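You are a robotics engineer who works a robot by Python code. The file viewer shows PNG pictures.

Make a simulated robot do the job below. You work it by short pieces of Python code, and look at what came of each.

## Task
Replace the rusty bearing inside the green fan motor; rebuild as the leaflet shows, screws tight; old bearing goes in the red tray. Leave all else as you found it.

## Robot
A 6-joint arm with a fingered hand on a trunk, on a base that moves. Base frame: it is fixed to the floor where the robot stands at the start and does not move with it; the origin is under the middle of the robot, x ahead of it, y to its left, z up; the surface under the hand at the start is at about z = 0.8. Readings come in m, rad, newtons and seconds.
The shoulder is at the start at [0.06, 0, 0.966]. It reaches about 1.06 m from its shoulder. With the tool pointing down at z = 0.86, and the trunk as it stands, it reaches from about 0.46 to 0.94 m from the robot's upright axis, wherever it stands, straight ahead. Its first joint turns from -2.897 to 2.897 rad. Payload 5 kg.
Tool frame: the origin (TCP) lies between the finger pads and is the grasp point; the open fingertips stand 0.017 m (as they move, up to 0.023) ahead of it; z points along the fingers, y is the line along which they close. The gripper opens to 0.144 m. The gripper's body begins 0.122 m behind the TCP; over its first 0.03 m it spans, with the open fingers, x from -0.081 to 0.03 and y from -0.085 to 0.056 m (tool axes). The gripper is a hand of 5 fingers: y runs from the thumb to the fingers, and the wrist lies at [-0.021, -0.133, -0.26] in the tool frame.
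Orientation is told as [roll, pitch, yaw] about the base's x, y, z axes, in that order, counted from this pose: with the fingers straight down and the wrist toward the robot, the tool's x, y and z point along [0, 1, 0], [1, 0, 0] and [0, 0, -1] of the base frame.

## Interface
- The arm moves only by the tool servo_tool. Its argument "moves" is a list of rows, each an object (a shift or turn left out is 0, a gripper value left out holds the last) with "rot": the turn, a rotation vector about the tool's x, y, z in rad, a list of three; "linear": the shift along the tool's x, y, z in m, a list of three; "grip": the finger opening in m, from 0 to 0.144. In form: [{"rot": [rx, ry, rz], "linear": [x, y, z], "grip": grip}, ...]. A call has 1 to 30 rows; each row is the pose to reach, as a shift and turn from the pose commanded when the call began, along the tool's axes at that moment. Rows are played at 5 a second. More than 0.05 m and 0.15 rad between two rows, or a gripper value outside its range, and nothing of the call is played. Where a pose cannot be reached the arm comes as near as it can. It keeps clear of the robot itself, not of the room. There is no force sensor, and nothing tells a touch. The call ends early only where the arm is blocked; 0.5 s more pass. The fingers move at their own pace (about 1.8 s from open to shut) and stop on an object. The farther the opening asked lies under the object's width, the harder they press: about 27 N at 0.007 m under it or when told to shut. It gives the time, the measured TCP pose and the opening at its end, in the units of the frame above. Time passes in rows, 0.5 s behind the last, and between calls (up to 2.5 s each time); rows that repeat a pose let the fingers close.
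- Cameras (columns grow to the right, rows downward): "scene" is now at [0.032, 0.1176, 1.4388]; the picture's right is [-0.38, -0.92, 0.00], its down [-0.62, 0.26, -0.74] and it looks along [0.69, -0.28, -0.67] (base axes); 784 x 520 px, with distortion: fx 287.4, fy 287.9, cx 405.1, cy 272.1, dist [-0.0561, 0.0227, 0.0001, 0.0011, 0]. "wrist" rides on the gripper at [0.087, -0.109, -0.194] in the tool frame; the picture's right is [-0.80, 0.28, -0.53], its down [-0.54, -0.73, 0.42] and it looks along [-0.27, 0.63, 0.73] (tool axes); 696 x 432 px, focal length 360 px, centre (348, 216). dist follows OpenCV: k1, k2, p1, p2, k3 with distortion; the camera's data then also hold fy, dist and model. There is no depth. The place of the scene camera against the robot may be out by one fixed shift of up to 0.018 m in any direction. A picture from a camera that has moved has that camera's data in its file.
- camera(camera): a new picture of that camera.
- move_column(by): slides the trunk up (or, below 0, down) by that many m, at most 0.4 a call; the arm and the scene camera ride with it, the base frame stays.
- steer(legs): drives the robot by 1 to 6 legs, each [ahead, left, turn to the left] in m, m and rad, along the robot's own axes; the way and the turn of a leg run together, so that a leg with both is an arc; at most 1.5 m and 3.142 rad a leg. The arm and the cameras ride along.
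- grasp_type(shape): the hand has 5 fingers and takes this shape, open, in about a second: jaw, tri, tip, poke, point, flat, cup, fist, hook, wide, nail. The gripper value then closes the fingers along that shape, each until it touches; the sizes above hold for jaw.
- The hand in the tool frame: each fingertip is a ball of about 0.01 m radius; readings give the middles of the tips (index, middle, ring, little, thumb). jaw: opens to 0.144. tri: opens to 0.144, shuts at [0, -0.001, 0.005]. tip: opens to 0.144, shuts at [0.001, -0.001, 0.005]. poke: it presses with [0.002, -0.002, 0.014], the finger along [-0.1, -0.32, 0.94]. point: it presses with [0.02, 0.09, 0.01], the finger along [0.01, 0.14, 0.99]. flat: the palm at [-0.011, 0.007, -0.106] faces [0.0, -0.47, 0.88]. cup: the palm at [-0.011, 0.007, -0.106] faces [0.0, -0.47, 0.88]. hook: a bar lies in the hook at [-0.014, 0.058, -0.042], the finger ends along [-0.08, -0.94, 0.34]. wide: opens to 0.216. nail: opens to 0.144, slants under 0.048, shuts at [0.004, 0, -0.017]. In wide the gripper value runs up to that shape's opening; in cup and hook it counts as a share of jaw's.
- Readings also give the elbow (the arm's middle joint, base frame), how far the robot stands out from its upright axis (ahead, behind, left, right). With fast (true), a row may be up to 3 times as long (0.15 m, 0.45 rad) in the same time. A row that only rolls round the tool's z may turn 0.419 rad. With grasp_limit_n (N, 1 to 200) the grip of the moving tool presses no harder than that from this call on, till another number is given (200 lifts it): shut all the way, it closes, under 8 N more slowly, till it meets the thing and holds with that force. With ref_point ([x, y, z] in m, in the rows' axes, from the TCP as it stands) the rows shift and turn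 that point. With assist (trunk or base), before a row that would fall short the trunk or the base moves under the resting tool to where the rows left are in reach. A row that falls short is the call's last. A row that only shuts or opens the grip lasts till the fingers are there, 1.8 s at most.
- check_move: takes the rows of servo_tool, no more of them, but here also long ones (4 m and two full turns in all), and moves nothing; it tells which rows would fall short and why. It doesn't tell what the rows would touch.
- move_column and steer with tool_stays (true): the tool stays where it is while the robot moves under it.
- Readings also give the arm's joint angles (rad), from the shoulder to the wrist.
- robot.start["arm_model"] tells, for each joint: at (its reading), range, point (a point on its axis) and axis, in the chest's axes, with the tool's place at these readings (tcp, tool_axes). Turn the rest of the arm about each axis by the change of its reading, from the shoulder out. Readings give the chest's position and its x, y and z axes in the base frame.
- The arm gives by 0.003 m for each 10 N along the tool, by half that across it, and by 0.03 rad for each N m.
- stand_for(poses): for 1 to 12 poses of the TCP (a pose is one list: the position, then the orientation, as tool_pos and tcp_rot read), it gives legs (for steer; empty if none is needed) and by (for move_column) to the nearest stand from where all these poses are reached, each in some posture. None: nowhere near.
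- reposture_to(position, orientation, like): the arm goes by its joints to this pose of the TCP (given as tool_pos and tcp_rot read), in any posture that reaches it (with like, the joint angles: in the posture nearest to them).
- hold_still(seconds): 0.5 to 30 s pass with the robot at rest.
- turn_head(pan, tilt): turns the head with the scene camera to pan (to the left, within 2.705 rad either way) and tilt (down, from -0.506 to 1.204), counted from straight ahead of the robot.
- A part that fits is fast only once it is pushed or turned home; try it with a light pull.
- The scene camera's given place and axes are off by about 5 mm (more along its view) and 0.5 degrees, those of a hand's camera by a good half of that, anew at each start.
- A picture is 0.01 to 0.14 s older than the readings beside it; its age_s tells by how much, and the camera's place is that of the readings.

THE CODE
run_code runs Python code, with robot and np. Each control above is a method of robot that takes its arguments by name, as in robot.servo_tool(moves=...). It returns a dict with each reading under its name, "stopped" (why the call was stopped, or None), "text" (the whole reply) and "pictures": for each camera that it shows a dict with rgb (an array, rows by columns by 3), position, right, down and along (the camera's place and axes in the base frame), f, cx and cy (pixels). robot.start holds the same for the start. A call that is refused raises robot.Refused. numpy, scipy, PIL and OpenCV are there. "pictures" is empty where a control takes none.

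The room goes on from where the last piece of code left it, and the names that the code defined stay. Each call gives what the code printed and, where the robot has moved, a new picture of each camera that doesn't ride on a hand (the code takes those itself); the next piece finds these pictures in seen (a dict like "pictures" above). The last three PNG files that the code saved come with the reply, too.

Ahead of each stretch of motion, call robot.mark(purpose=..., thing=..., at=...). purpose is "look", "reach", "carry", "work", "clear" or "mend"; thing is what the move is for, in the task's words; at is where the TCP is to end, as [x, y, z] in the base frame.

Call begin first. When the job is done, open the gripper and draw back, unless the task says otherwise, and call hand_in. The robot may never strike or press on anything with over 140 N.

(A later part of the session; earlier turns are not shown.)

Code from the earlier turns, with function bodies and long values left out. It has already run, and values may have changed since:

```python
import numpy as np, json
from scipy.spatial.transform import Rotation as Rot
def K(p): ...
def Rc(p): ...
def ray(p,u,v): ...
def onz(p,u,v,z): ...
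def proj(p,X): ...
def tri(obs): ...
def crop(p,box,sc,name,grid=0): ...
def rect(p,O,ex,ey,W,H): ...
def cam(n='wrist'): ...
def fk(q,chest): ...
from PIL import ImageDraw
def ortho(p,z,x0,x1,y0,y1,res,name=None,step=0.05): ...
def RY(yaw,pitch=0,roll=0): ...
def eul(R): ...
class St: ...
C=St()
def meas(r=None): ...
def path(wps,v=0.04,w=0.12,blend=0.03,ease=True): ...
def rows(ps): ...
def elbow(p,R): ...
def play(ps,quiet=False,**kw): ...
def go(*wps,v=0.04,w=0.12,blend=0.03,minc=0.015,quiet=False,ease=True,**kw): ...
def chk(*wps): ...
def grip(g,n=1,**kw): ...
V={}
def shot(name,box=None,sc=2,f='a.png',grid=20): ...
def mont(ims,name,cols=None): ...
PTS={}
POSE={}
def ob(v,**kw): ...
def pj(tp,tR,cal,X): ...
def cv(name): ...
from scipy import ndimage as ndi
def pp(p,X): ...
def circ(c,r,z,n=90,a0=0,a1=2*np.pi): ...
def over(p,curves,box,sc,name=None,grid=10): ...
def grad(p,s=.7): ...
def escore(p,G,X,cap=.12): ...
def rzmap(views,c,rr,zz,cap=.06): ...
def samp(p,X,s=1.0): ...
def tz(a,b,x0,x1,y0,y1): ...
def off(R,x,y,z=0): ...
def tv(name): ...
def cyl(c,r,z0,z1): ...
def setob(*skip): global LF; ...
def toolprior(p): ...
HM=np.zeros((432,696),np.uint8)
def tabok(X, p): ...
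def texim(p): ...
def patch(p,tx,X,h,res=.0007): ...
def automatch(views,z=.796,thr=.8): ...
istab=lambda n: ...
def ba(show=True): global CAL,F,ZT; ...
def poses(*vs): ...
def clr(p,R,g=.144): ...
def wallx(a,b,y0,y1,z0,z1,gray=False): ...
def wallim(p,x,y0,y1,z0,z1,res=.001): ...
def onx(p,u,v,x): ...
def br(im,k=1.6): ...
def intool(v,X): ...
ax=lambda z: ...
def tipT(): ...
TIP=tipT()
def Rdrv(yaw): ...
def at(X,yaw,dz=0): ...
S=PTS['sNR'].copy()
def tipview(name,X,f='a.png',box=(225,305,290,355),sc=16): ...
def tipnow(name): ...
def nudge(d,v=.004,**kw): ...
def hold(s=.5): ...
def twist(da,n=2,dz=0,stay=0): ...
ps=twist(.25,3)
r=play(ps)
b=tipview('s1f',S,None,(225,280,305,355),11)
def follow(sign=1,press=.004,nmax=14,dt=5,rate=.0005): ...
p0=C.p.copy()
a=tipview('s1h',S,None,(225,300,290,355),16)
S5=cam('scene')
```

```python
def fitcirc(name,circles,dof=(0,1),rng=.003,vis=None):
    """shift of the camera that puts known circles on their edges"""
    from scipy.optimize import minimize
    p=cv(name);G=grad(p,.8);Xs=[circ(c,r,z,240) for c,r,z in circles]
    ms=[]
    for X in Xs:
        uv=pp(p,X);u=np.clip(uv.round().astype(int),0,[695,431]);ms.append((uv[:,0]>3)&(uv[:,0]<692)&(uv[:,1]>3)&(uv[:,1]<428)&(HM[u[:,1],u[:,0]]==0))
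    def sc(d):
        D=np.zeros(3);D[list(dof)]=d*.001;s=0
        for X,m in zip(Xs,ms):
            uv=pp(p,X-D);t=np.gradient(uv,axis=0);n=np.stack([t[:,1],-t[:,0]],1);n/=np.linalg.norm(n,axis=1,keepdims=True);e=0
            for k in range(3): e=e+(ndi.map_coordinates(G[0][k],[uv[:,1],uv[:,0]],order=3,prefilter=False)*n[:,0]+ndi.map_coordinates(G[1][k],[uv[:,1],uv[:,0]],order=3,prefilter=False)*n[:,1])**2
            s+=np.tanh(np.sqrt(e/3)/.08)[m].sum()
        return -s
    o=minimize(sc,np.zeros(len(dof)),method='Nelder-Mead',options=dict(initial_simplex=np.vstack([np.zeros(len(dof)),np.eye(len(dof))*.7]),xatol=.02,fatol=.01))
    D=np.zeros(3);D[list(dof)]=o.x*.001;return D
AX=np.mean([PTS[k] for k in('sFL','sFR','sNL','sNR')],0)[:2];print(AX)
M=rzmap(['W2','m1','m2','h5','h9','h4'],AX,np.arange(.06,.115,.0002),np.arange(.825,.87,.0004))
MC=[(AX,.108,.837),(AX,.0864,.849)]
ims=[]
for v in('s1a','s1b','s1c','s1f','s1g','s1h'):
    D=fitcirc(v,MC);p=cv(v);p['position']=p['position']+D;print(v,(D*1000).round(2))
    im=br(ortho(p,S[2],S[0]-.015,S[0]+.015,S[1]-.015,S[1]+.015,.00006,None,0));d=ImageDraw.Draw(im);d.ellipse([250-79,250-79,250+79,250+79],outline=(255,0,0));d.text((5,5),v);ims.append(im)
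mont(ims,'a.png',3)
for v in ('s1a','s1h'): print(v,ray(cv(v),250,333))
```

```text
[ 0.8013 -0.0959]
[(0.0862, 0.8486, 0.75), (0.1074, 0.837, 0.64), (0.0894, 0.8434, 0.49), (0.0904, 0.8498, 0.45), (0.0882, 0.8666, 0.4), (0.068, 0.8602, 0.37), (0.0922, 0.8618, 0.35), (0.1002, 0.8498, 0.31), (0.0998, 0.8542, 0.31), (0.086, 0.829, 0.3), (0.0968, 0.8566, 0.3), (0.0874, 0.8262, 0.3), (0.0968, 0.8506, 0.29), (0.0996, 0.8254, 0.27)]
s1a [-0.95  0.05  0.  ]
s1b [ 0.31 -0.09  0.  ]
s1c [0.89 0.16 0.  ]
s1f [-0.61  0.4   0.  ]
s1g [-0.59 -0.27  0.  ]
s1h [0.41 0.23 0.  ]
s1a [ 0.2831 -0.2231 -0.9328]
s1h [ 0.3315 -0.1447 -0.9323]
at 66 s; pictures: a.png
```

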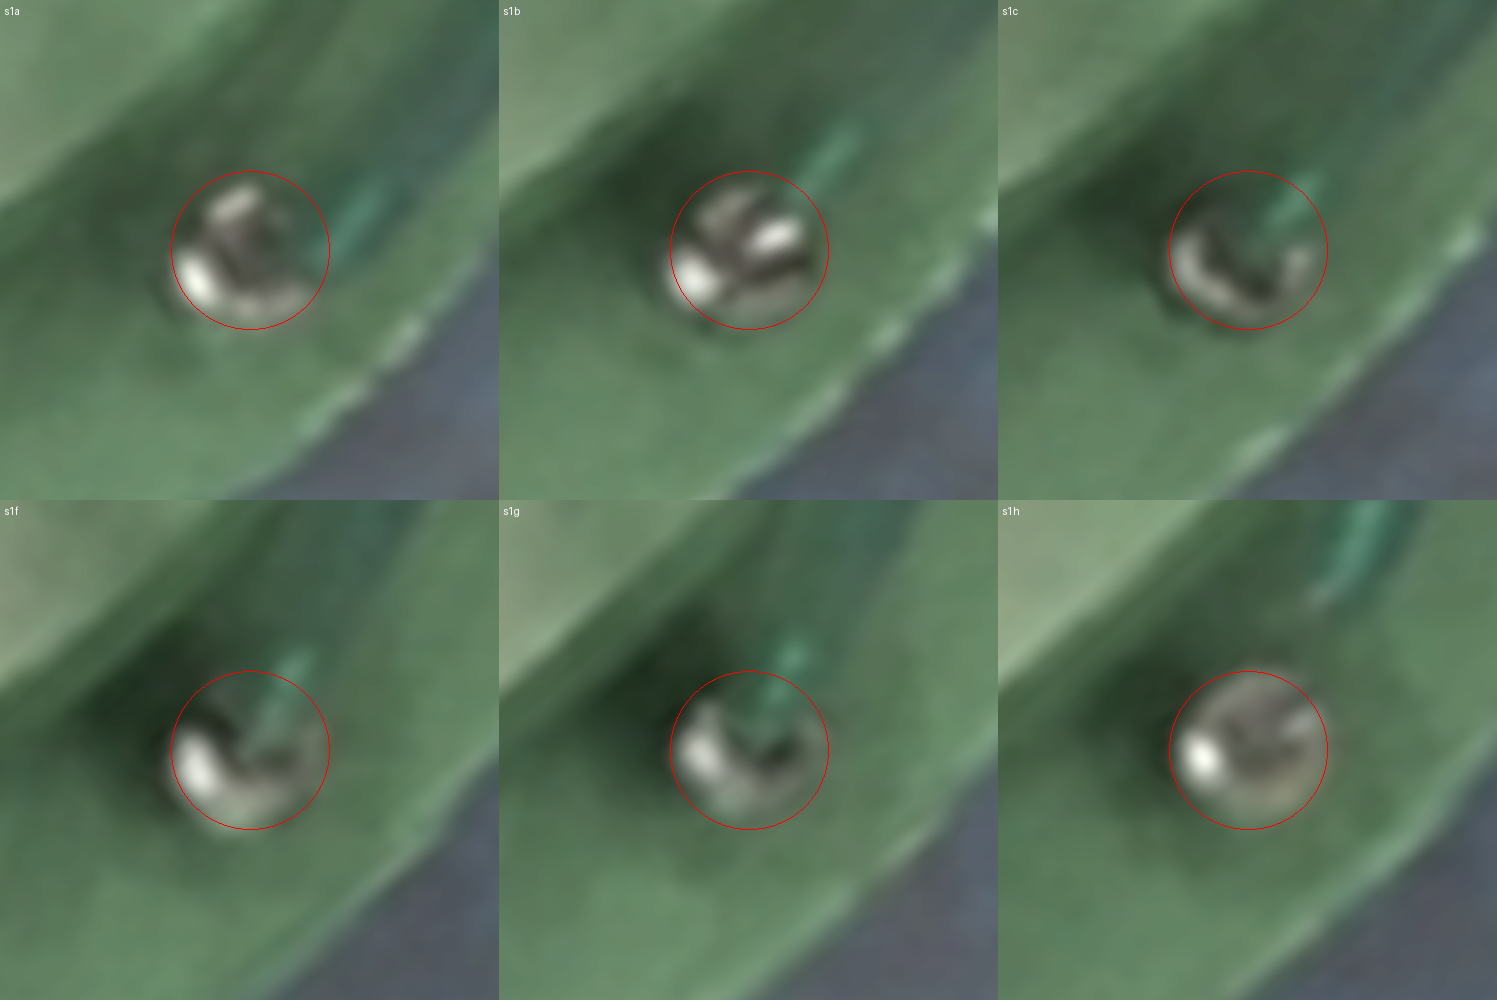

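```python
def redmap(p):
    g=p['rgb'].astype(np.float32);return g[...,0]-.5*(g[...,1]+g[...,2])
def track(ref,cur,box,fn=redmap):
    from scipy.optimize import least_squares as ls
    A=ndi.gaussian_filter(fn(ref),.8);B=ndi.gaussian_filter(fn(cur),.8)
    U,W=np.meshgrid(np.arange(box[0],box[2]),np.arange(box[1],box[3]));a=A[W,U]
    o=ls(lambda x:(ndi.map_coordinates(B,[W+x[1],U+x[0]],order=1)*x[2]+x[3]-a).ravel(),[.01,.01,1,0],diff_step=None,x_scale=[1,1,.1,5]);return o.x[:2]
def drvshift(name,ref='d4'):
    lo=track(V[ref],V[name],(285,312,300,323));hi=track(V[ref],V[name],(330,290,347,302));p=tv(ref)
    a=onz(p,289.6+lo[0],319+lo[1],.032)-onz(p,289.6,319,.032);b=onz(p,338+hi[0],295+hi[1],-.03)-onz(p,338,295,-.03)
    return lo,hi,a+(a-b)*(.158-.032)/.062
for v in('d3','s1a','s1b','s1c','s1d','s1e','s1g','s1h'):
    lo,hi,d=drvshift(v);print(v,lo.round(2),hi.round(2),(d*1000).round(2),pp(tv(v),TIP+d).round(1))
```

```text
d3 [ 0.01 -0.01] [ 0.13 -0.03] [ 0.12 -0.07 -0.  ] [253.7 332.3]
s1a [-0.01 -0.  ] [-0.03 -0.02] [-0.03 -0.01 -0.  ] [253.8 332.3]
s1b [-0.01  0.01] [-0.09  0.01] [-0.09  0.04 -0.  ] [253.9 332.3]
s1c [-0.03  0.13] [0.08 0.02] [ 0.05 -0.29 -0.  ] [253.6 332.6]
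s1d [0.01 0.5 ] [0.31 0.  ] [-0.08 -1.09 -0.  ] [253.4 333.4]
s1e [-0.01  0.46] [ 0.61 -0.02] [ 0.32 -1.26 -0.  ] [252.9 333.4]
s1g [-0.02  0.11] [0.1 0. ] [ 0.06 -0.29 -0.  ] [253.6 332.5]
s1h [-0.1   0.64] [0.15 0.04] [-0.16 -1.3  -0.  ] [253.3 333.6]
at 66 s; pictures: none, as the robot has not moved
```

```python
TIP0=onz(tv('d4'),253.0,332.0,.158)
def updtip(name):
    global TIP
    TIP=TIP0+drvshift(name)[2];return TIP
updtip('s1h');print(TIP,pp(tv('s1h'),TIP))
def reg(name,circles=None):
    D=fitcirc(name,circles or MC);tp,tR=toolprior(V[name])[:2];POSE[name]=(tp+D,tR);return D
MC=[(AX,.1076,.837),(AX,.0862,.8486)]
print(reg('s1h'))
e=S+[0,0,.003]-tipnow('s1h');print(e)
robot.mark(purpose='work',thing='near right screw',at=(C.p+e).tolist())
go((C.p+[e[0]-.0004,e[1],e[2]+.01],C.R),(C.p+[e[0]-.0004,e[1],e[2]+.002],C.R),v=.008,blend=0,ease=False)
def tipview(name,X,f='a.png',box=(230,312,280,352),sc=14,circles=None,doreg=True):
    shot(name,f=None)
    if doreg: D=reg(name,circles)
    updtip(name);p=cv(name);t=p['tp']+p['tR']@TIP
    print(name,'tip-target mm',((t-X)*1000).round(1),'pred px',pp(p,X).round(1),'tip px',pp(p,t).round(1))
    im=br(over(p,[X,t],box,sc,None,5),1.5);ImageDraw.Draw(im).text((40,20),name)
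    if f: im.save(f)
    return im
tipview('s1i',S+[0,0,.003]);
```

```text
[ 0.0026 -0.0009  0.158 ] [252.5401 333.3178]
[ 0.0004 -0.      0.    ]
[ 0.0023  0.0005 -0.0255]
t 66.8 pos [ 0.7319 -0.1612  1.0052] rot [-0.013, 0.003, 0.249] w 0.0357 err mm [0.  0.3 0.5] mrad [-3.7  4.1 -1. ] 
s1i tip-target mm [-0.5  0.5  1.1] pred px [252.9 333.4] tip px [252.6 333.3]
at 67 s; pictures: scene, a.png
```

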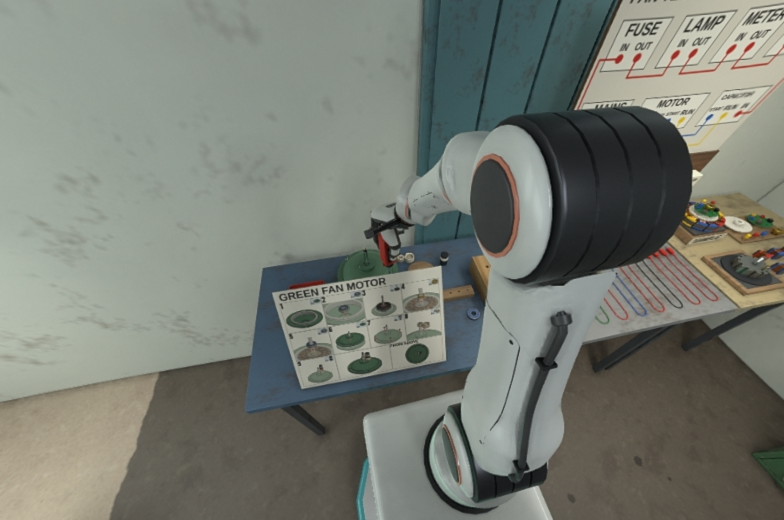

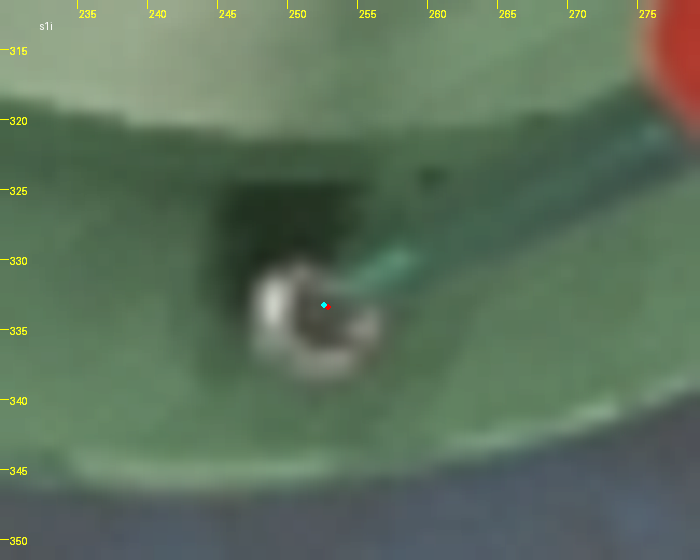

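```python
p0=C.p.copy();ims=[]
play([(p0+[0,0,-z],C.R,0.) for z in(.003,.006,.0085)])
ims.append(tipview('s1j0',S,None,sc=10))
for k in range(1,7):
    hold(.5);ims.append(tipview('s1j%d'%k,S,None,sc=10))
mont(ims,'a.png',4)
```

```text
t 67.6 pos [ 0.7318 -0.1623  1.0009] rot [-0.013, 0.0, 0.249] w 0.0361 err mm [-0.1 -0.8  4.7] mrad [-3.   1.2 -1. ] 
s1j0 tip-target mm [1.  0.5 0.9] pred px [251.4 333.7] tip px [252.1 332.4]
t 68.5 pos [ 0.7318 -0.1624  1.0009] rot [-0.013, 0.0, 0.249] w 0.0361 err mm [-0.1 -0.9  4.7] mrad [-3.   1.2 -1. ]
s1j1 tip-target mm [0.9 0.4 0.9] pred px [251.3 333.8] tip px [252.  332.6]
t 69.2 pos [ 0.7318 -0.1624  1.0009] rot [-0.013, 0.002, 0.249] w 0.0361 err mm [-0.1 -0.9  4.7] mrad [-3.5  3.1 -1. ]
s1j2 tip-target mm [1.  0.4 0.9] pred px [251.3 333.8] tip px [252.1 332.6]
t 70.0 pos [ 0.7318 -0.1624  1.0009] rot [-0.013, 0.0, 0.249] w 0.0361 err mm [-0.1 -0.9  4.7] mrad [-3.   1.2 -1. ]
s1j3 tip-target mm [1.2 0.1 0.9] pred px [251.3 333.8] tip px [252.4 332.6]
t 70.9 pos [ 0.7319 -0.1624  1.0009] rot [-0.013, 0.0, 0.249] w 0.0361 err mm [ 0.  -0.9  4.7] mrad [-3.   1.2 -1. ]
s1j4 tip-target mm [1.1 0.3 0.9] pred px [251.3 333.9] tip px [252.1 332.5]
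t 71.7 pos [ 0.7318 -0.1624  1.0009] rot [-0.013, 0.0, 0.249] w 0.0361 err mm [-0.1 -0.9  4.7] mrad [-3.   1.2 -1. ]
s1j5 tip-target mm [1.  0.7 0.9] pred px [251.2 333.9] tip px [251.7 332.5]
t 72.6 pos [ 0.7316 -0.1624  1.0009] rot [-0.013, 0.002, 0.249] w 0.0363 err mm [-0.3 -0.9  4.7] mrad [-3.5  3.1 -1. ]
s1j6 tip-target mm [1.7 0.2 0.9] pred px [251.4 333.8] tip px [252.7 332.1]
at 73 s; pictures: scene, a.png
```

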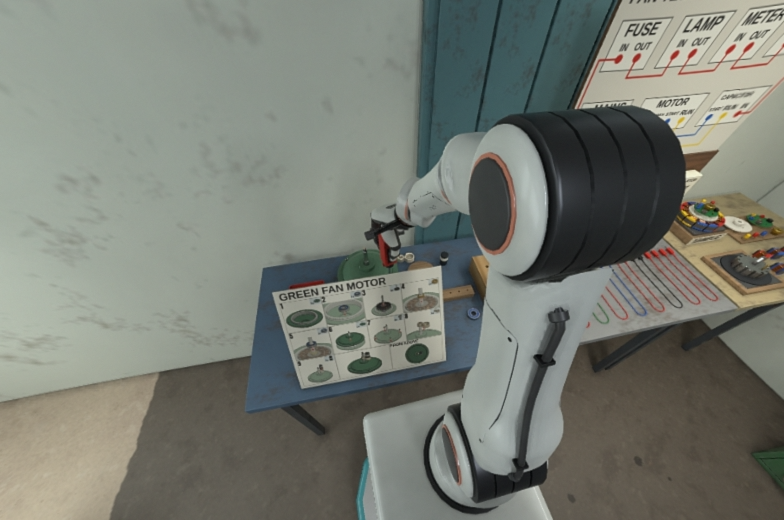

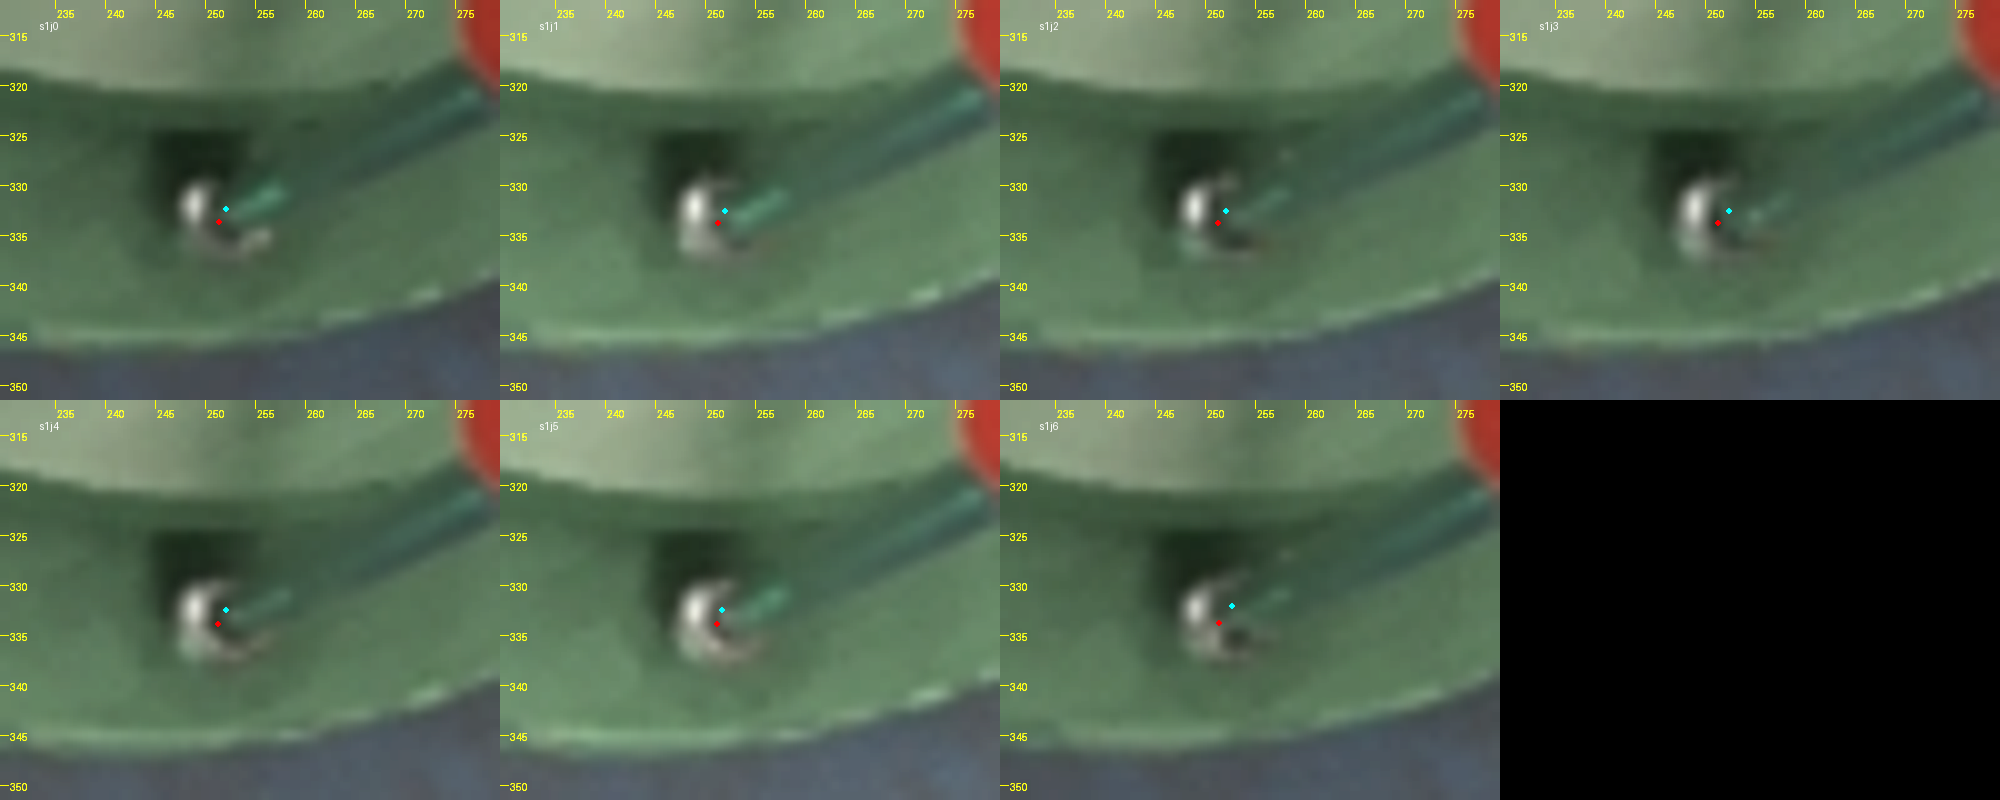

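```python
ims=[]
for nm in('sNR','sNL','sFL'):
    for k in range(7):
        v='s1j%d'%k;u,w=pp(cv('s1j0'),PTS[nm]).round().astype(int)
        ims.append(br(crop(V[v],(u-9,w-9,u+13,w+9),12,None)))
mont(ims,'a.png',7)
print([drvshift('s1j%d'%k)[0].round(2).tolist()+drvshift('s1j%d'%k)[1].round(2).tolist() for k in range(7)])
mont([br(crop(V[v],(265,280,305,335),7,None)) for v in ('d4','s1a','s1c','s1g','s1i','s1j2','s1j5')],'b.png',7)
```

```text
[[-0.09, 0.12, 0.54, -0.13], [-0.18, 0.14, 0.46, -0.22], [-0.23, 0.23, 0.3, -0.07], [-0.06, 0.12, 0.34, -0.24], [-0.11, 0.12, 0.48, -0.21], [-0.13, 0.07, 0.72, -0.25], [-0.14, 0.01, -0.01, -0.05]]
at 73 s; pictures: a.png, b.png
```

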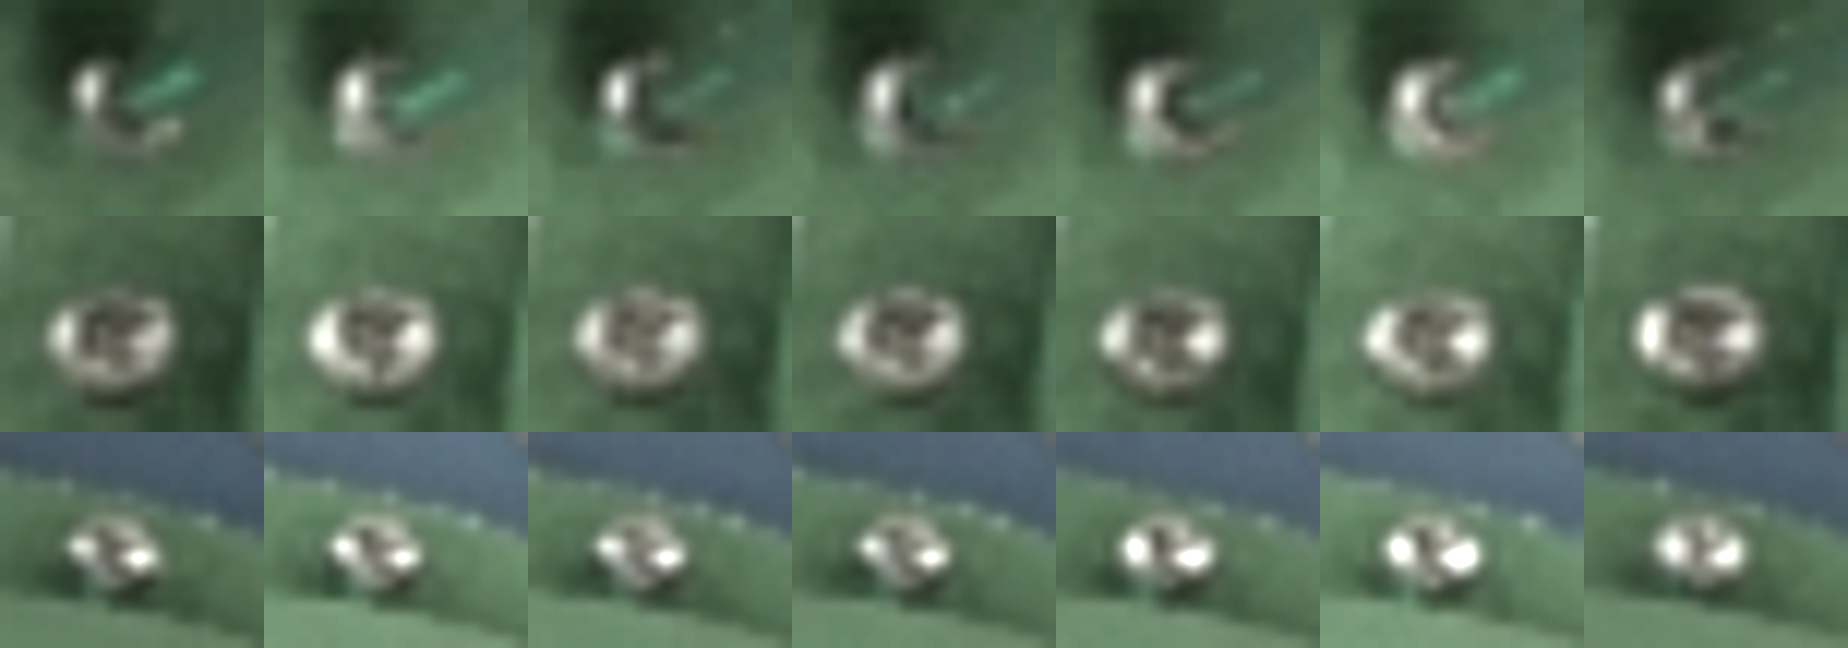

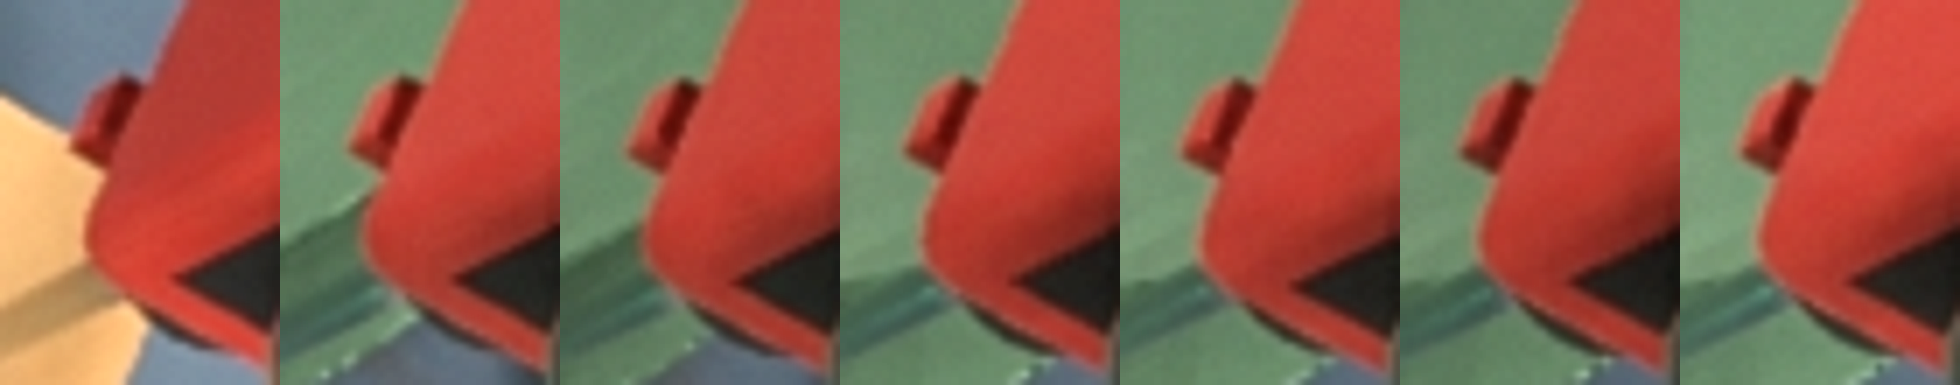

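```python
ims=[]
t0=C.last['t']
r=play(twist(.2,3));print(r['t']-t0,r['joint angles'])
ims.append(tipview('s1k0',S,None,sc=10))
for k in range(1,4):
    hold(.5);ims.append(tipview('s1k%d'%k,S,None,sc=10))
mont(ims,'a.png',4)
```

```text
t 76.2 pos [ 0.7337 -0.1613  1.0019] rot [-0.016, -0.001, 0.448] w 0.0368 err mm [1.5 0.2 5.7] mrad [-5.4 -1.6 -2. ] 
3.6000000000000085 [0.079, 0.204, 0.0, 2.112, 0.792, 0.44, -1.424]
s1k0 tip-target mm [ 2.  -0.7  1.3] pred px [249.6 333.7] tip px [252.  332.7]
t 77.0 pos [ 0.7336 -0.1613  1.0019] rot [-0.015, -0.001, 0.446] w 0.0368 err mm [1.4 0.2 5.7] mrad [-4.5 -1.2 -4. ]
s1k1 tip-target mm [0.9 0.2 1.2] pred px [250.2 333.6] tip px [251.3 332.6]
t 77.8 pos [ 0.7336 -0.1612  1.0019] rot [-0.015, -0.001, 0.446] w 0.0368 err mm [1.4 0.3 5.7] mrad [-4.5 -1.2 -4. ]
s1k2 tip-target mm [ 1.8 -0.3  1.2] pred px [250.  333.8] tip px [252.  332.6]
t 78.6 pos [ 0.7337 -0.1612  1.0019] rot [-0.015, -0.001, 0.446] w 0.0368 err mm [1.5 0.3 5.7] mrad [-4.5 -1.2 -4. ]
s1k3 tip-target mm [1.3 0.1 1.3] pred px [250.  333.8] tip px [251.5 332.6]
at 79 s; pictures: scene, a.png
```

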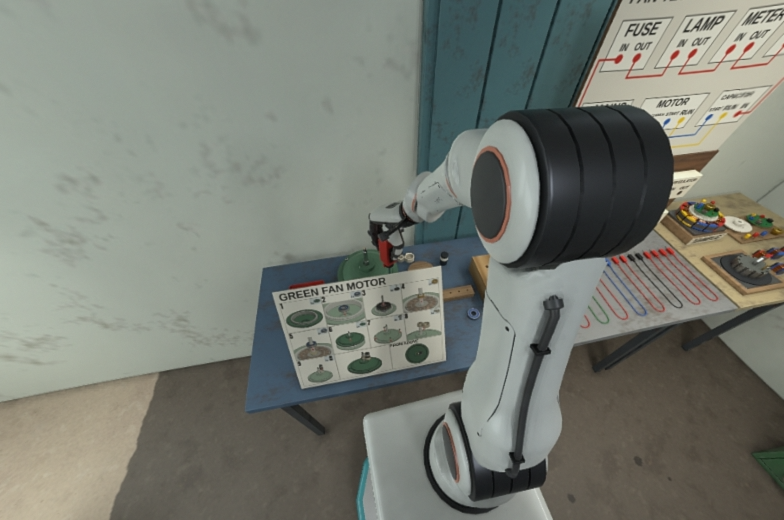

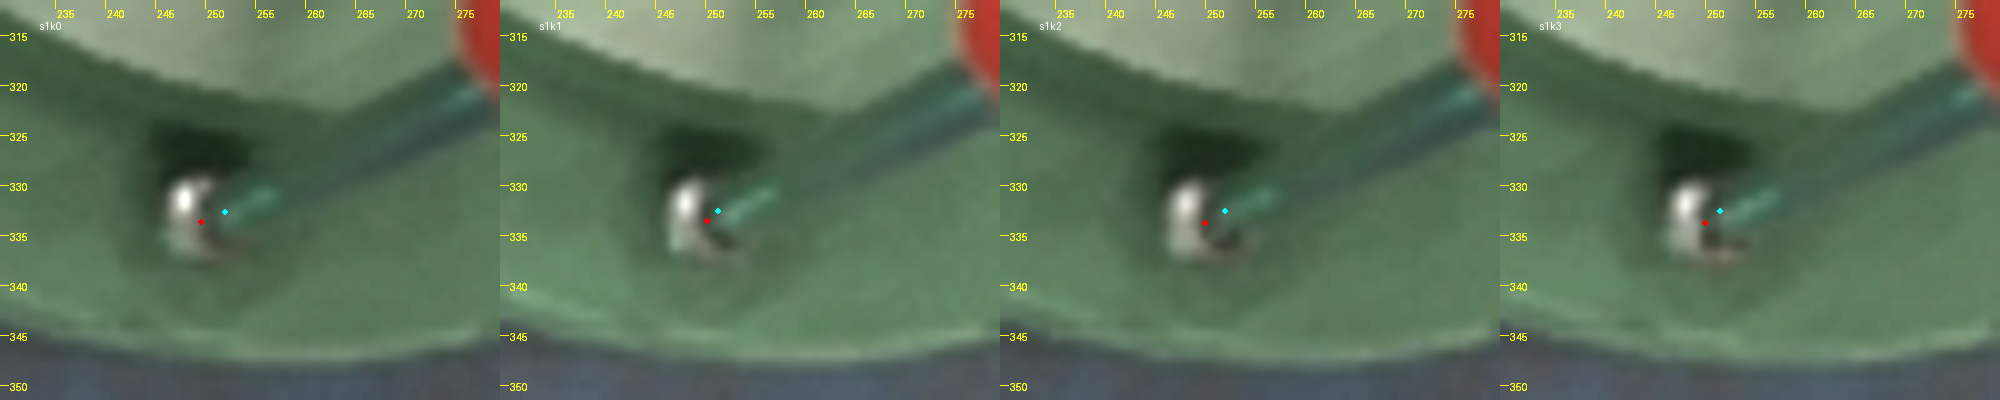

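```python
robot.mark(purpose='clear',thing='near right screw',at=(C.p+[0,0,.04]).tolist())
p0=C.p.copy()
play([(p0+[-.0005,0,z],C.R,0.) for z in(.002,.004,.006,.008,.010,.012)])
a=tipview('s1l',S,None)
play([(p0+[-.0005,0,z],C.R,0.) for z in(.02,.035)])
b=tipview('s1m',S,None,(225,312,275,352));mont([a,b],'a.png')
```

```text
t 80.3 pos [ 0.7309 -0.1619  1.0085] rot [-0.015, -0.001, 0.448] w 0.0364 err mm [-0.8 -0.4  0.3] mrad [-4.5 -1.2 -2. ] 
s1l tip-target mm [1.4 0.1 7.6] pred px [248.9 335.5] tip px [252.8 333.1]
t 81.0 pos [ 0.7313 -0.1614  1.0322] rot [-0.015, -0.003, 0.446] w 0.0364 err mm [-0.4  0.1  1. ] mrad [-3.7 -3.  -4. ] 
s1m tip-target mm [ 0.7  0.1 31.4] pred px [241.4 339. ] tip px [252.7 332.9]
at 81 s; pictures: scene, a.png
```

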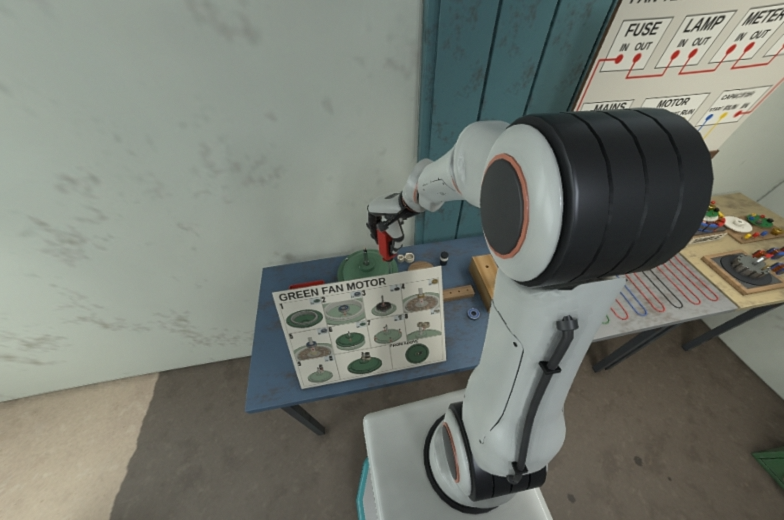

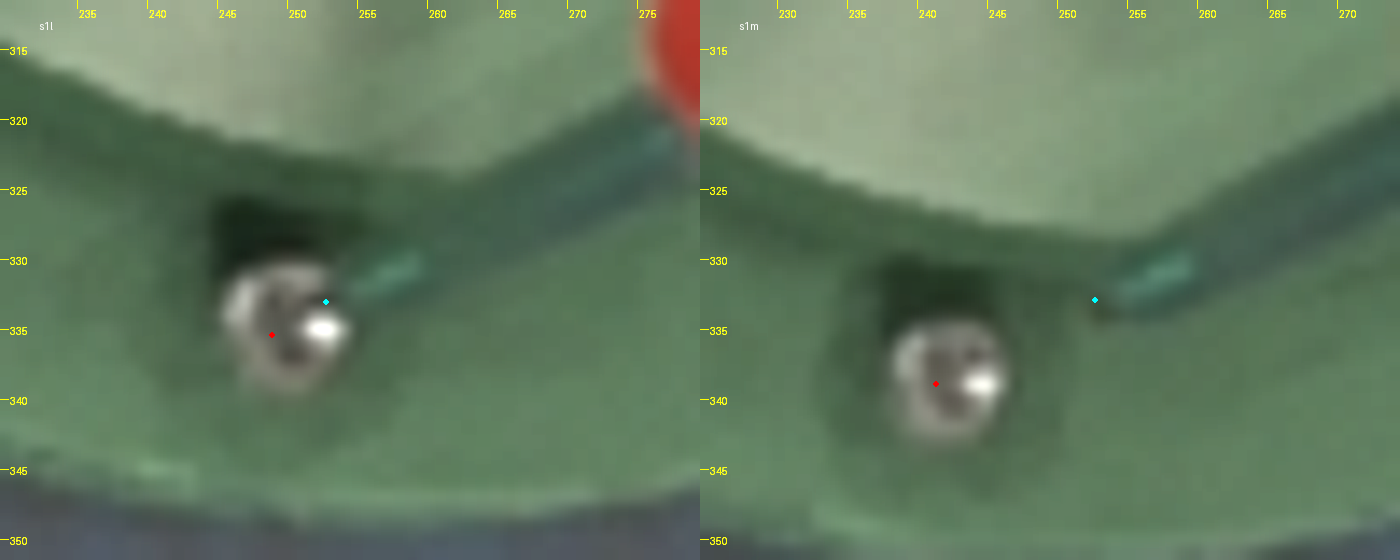

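```python
ERR=np.zeros(3)
def aim(X,yaw,dz,name,via=()):
    """travel so that the tip hangs dz over X, using the last seen arm error"""
    go(*via,at(np.array(X)-ERR,yaw,dz+.015),at(np.array(X)-ERR,yaw,dz),v=.03,blend=.012)
    return tipview(name,X,None)
S=PTS['sNL'].copy()
robot.mark(purpose='reach',thing='near left screw',at=at(S,.45)[0].tolist())
ERR=np.array([0,0,.0005])
a=aim(S,.45,.006,'s2a',[at([.732,-.06,.877],.45)]);mont([a],'a.png');print(C.last['joint angles'])
crop(V['s2a'],(0,0,696,432),2,'b.png');
```

```text
t 83.5 pos [ 0.7355 -0.0261  1.0054] rot [-0.013, -0.002, 0.447] w 0.0364 err mm [-0.6 -0.7 -1. ] mrad [-2.3 -1.2 -3. ] 
s2a tip-target mm [-0.2 -1.5  4.5] pred px [250.6 333.1] tip px [252.9 333.7]
[-0.223, 0.223, 0.0, 2.072, 0.478, 0.281, -0.794]
at 84 s; pictures: scene, a.png, b.png
```

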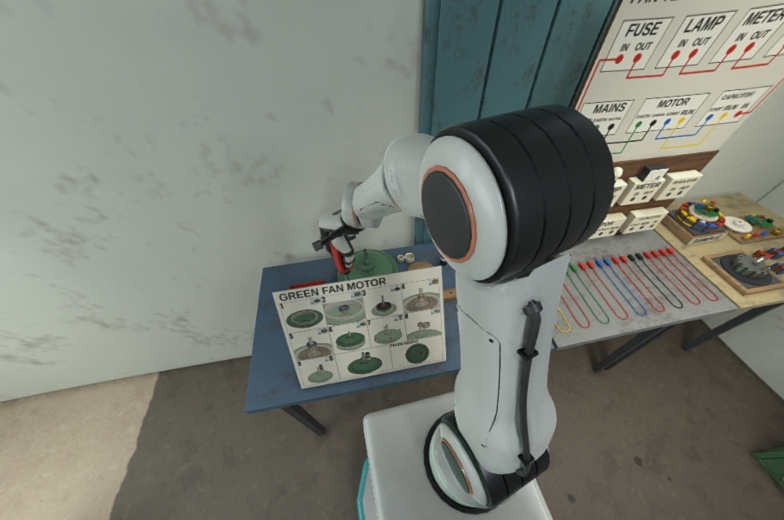

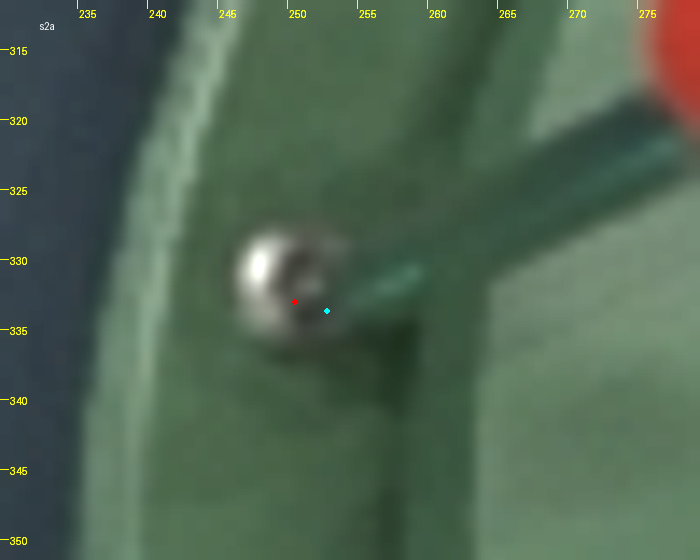

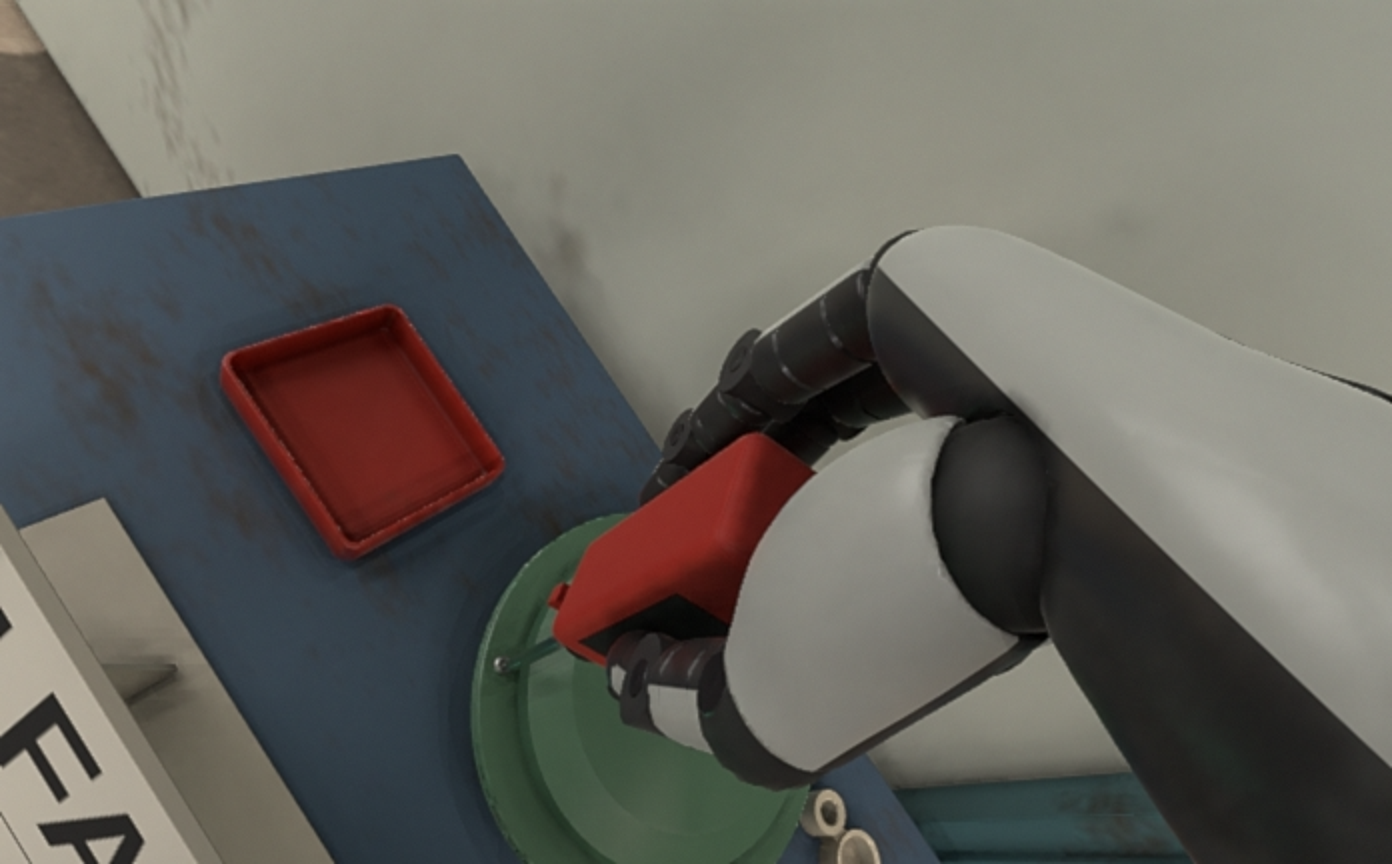

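```python
def pxerr(name,uv,z):
    p=cv(name);return onz(p,uv[0],uv[1],z)-(p['tp']+p['tR']@TIP)
e=pxerr('s2a',(251.0,331.7),S[2]);print(e)
p0=C.p+[e[0],e[1],e[2]]
play([(C.p+[e[0],e[1],-.001],C.R,0.),(p0+[0,0,.001],C.R,0.)])
a=tipview('s2b',S,None);mont([a],'a.png')
```

```text
[ 0.0014  0.0023 -0.0045]
t 84.3 pos [ 0.7377 -0.0249  1.0021] rot [-0.013, -0.001, 0.447] w 0.0364 err mm [ 0.2 -1.8 -0.8] mrad [-2.7 -0.3 -3. ] 
s2b tip-target mm [1.9 0.1 1.4] pred px [250.8 334.9] tip px [252.7 333.4]
at 84 s; pictures: scene, a.png
```

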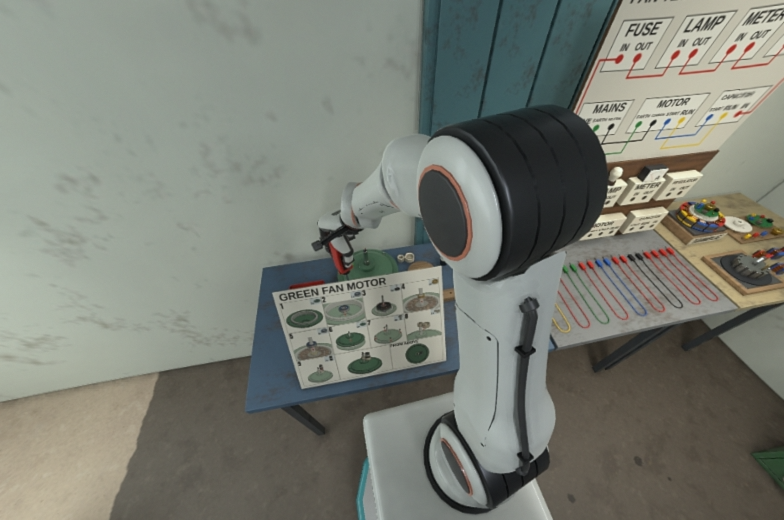

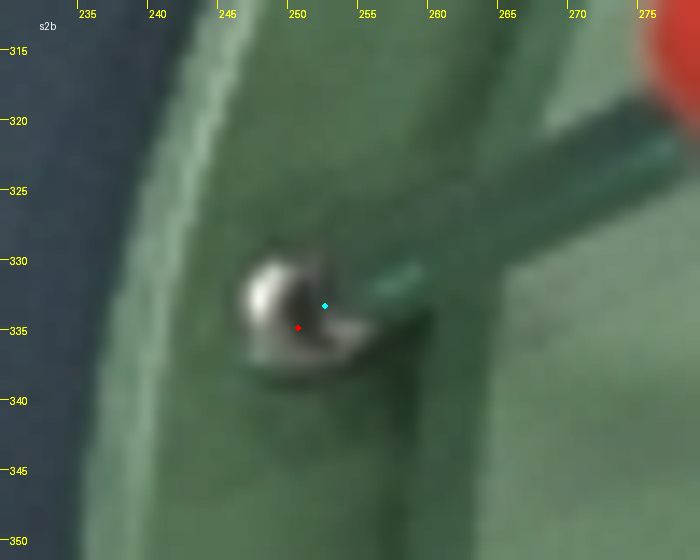

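```python
e=pxerr('s2b',(251.7,333.5),S[2]);print(e)
robot.mark(purpose='work',thing='near left screw',at=(C.p+[0,0,-.004]).tolist())
p0=C.p+[e[0],e[1],0];ims=[]
play([(p0+[0,0,-z],C.R,0.) for z in(.003,.006,.0085)])
for k in range(8):
    hold(.5)
ims.append(tipview('s2c',S,None));mont(ims,'a.png')
```

```text
[-0.0003  0.0004 -0.0014]
t 85.2 pos [ 0.7375 -0.0234  0.9984] rot [-0.013, -0.002, 0.447] w 0.0366 err mm [ 0.4 -0.8  4. ] mrad [-2.3 -1.2 -3. ] 
t 85.8 pos [ 0.7378 -0.0236  0.9989] rot [-0.013, -0.002, 0.447] w 0.0366 err mm [ 0.7 -1.   4.5] mrad [-2.3 -1.2 -3. ]
t 86.3 pos [ 0.7367 -0.0233  1.0004] rot [-0.012, -0.002, 0.445] w 0.0364 err mm [-0.4 -0.7  6. ] mrad [-1.4 -0.8 -5. ]
t 86.9 pos [ 0.737  -0.0244  1.0024] rot [-0.012, -0.002, 0.445] w 0.0364 err mm [-0.1 -1.8  8. ] mrad [-1.4 -0.8 -5. ]
t 87.5 pos [ 0.7375 -0.0243  1.0021] rot [-0.012, -0.002, 0.445] w 0.0371 err mm [ 0.4 -1.7  7.7] mrad [-1.4 -0.8 -5. ]
t 88.0 pos [ 0.7375 -0.0243  1.0019] rot [-0.012, -0.002, 0.445] w 0.0371 err mm [ 0.4 -1.7  7.5] mrad [-1.4 -0.8 -5. ]
t 88.6 pos [ 0.7376 -0.0243  1.0019] rot [-0.012, -0.002, 0.445] w 0.0371 err mm [ 0.5 -1.7  7.5] mrad [-1.4 -0.8 -5. ]
t 89.1 pos [ 0.7375 -0.0243  1.0019] rot [-0.012, -0.002, 0.445] w 0.0371 err mm [ 0.4 -1.7  7.5] mrad [-1.4 -0.8 -5. ]
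t 89.7 pos [ 0.7375 -0.0243  1.0019] rot [-0.012, -0.002, 0.445] w 0.0371 err mm [ 0.4 -1.7  7.5] mrad [-1.4 -0.8 -5. ]
s2c tip-target mm [-0.1  0.4  1.1] pred px [251.7 334.4] tip px [251.8 333.9]
at 90 s; pictures: scene, a.png
```

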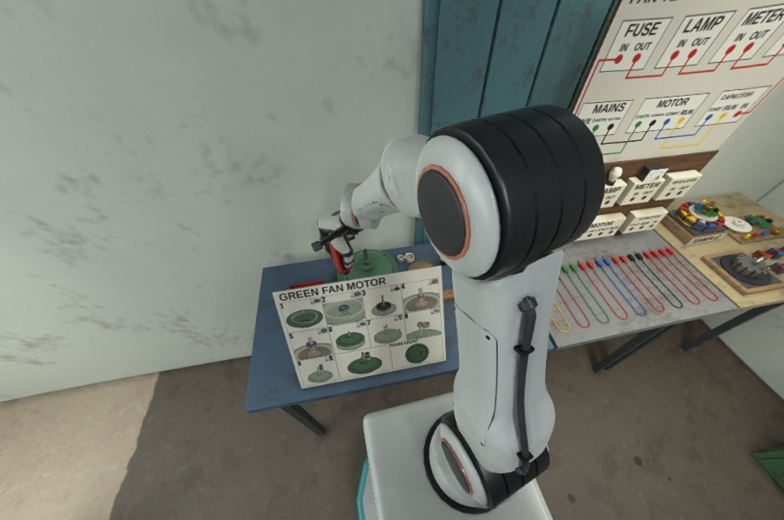

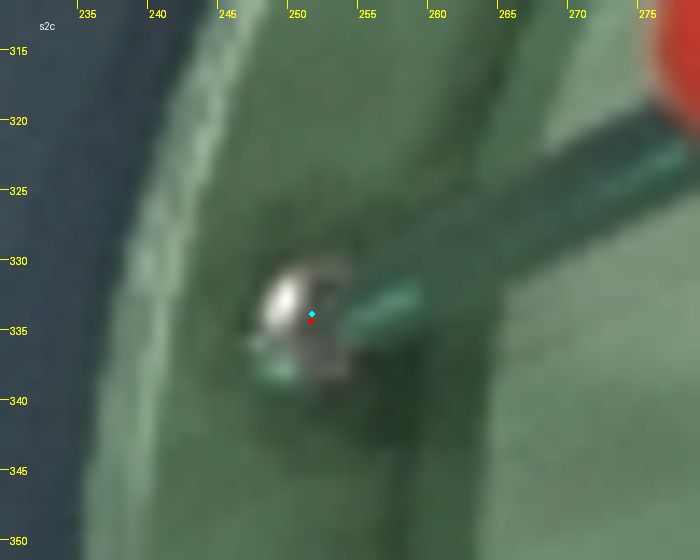

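```python
S=PTS['sFL'].copy()
robot.mark(purpose='reach',thing='far left screw',at=at(S,.1)[0].tolist())
p0=C.p.copy();ERR=np.array([0,-.001,0])
up=[(p0+[0,0,z],C.R,0.) for z in(.005,.01,.018)]
def travel(up,*wps,v=.03,blend=.012):
    sv=(C.p.copy(),C.R.copy(),C.g)
    if up: C.p,C.R=up[-1][0],up[-1][1]
    ps=up+path(wps,v,.12,blend);C.p,C.R,C.g=sv
    c=min(clr(p,R,g) for p,R,g in ps)
    if c<.012: raise RuntimeError('clearance %.3f'%c)
    return play(ps)
travel(up,(p0+[0,0,.04],C.R),at([.85,-.03,.878],.1),at(S-ERR,.1,.02),at(S-ERR,.1,.005))
a=tipview('s3a',S,None);mont([a],'a.png');print(C.last['joint angles'])
br(crop(V['s3a'],(100,300,380,432),5,None,10)).save('b.png')
```

```text
t 92.4 pos [ 0.8743 -0.0306  1.0069] rot [-0.008, 0.001, 0.098] w 0.0364 err mm [ 0.3 -0.6  1.1] mrad [ 2.1  3.1 -2. ] 
s3a tip-target mm [-0.2  0.4  6. ] pred px [250.9 334.1] tip px [252.6 333. ]
[-0.241, 0.522, 0.0, 1.627, -0.365, 0.419, 0.243]
at 92 s; pictures: scene, a.png, b.png
```

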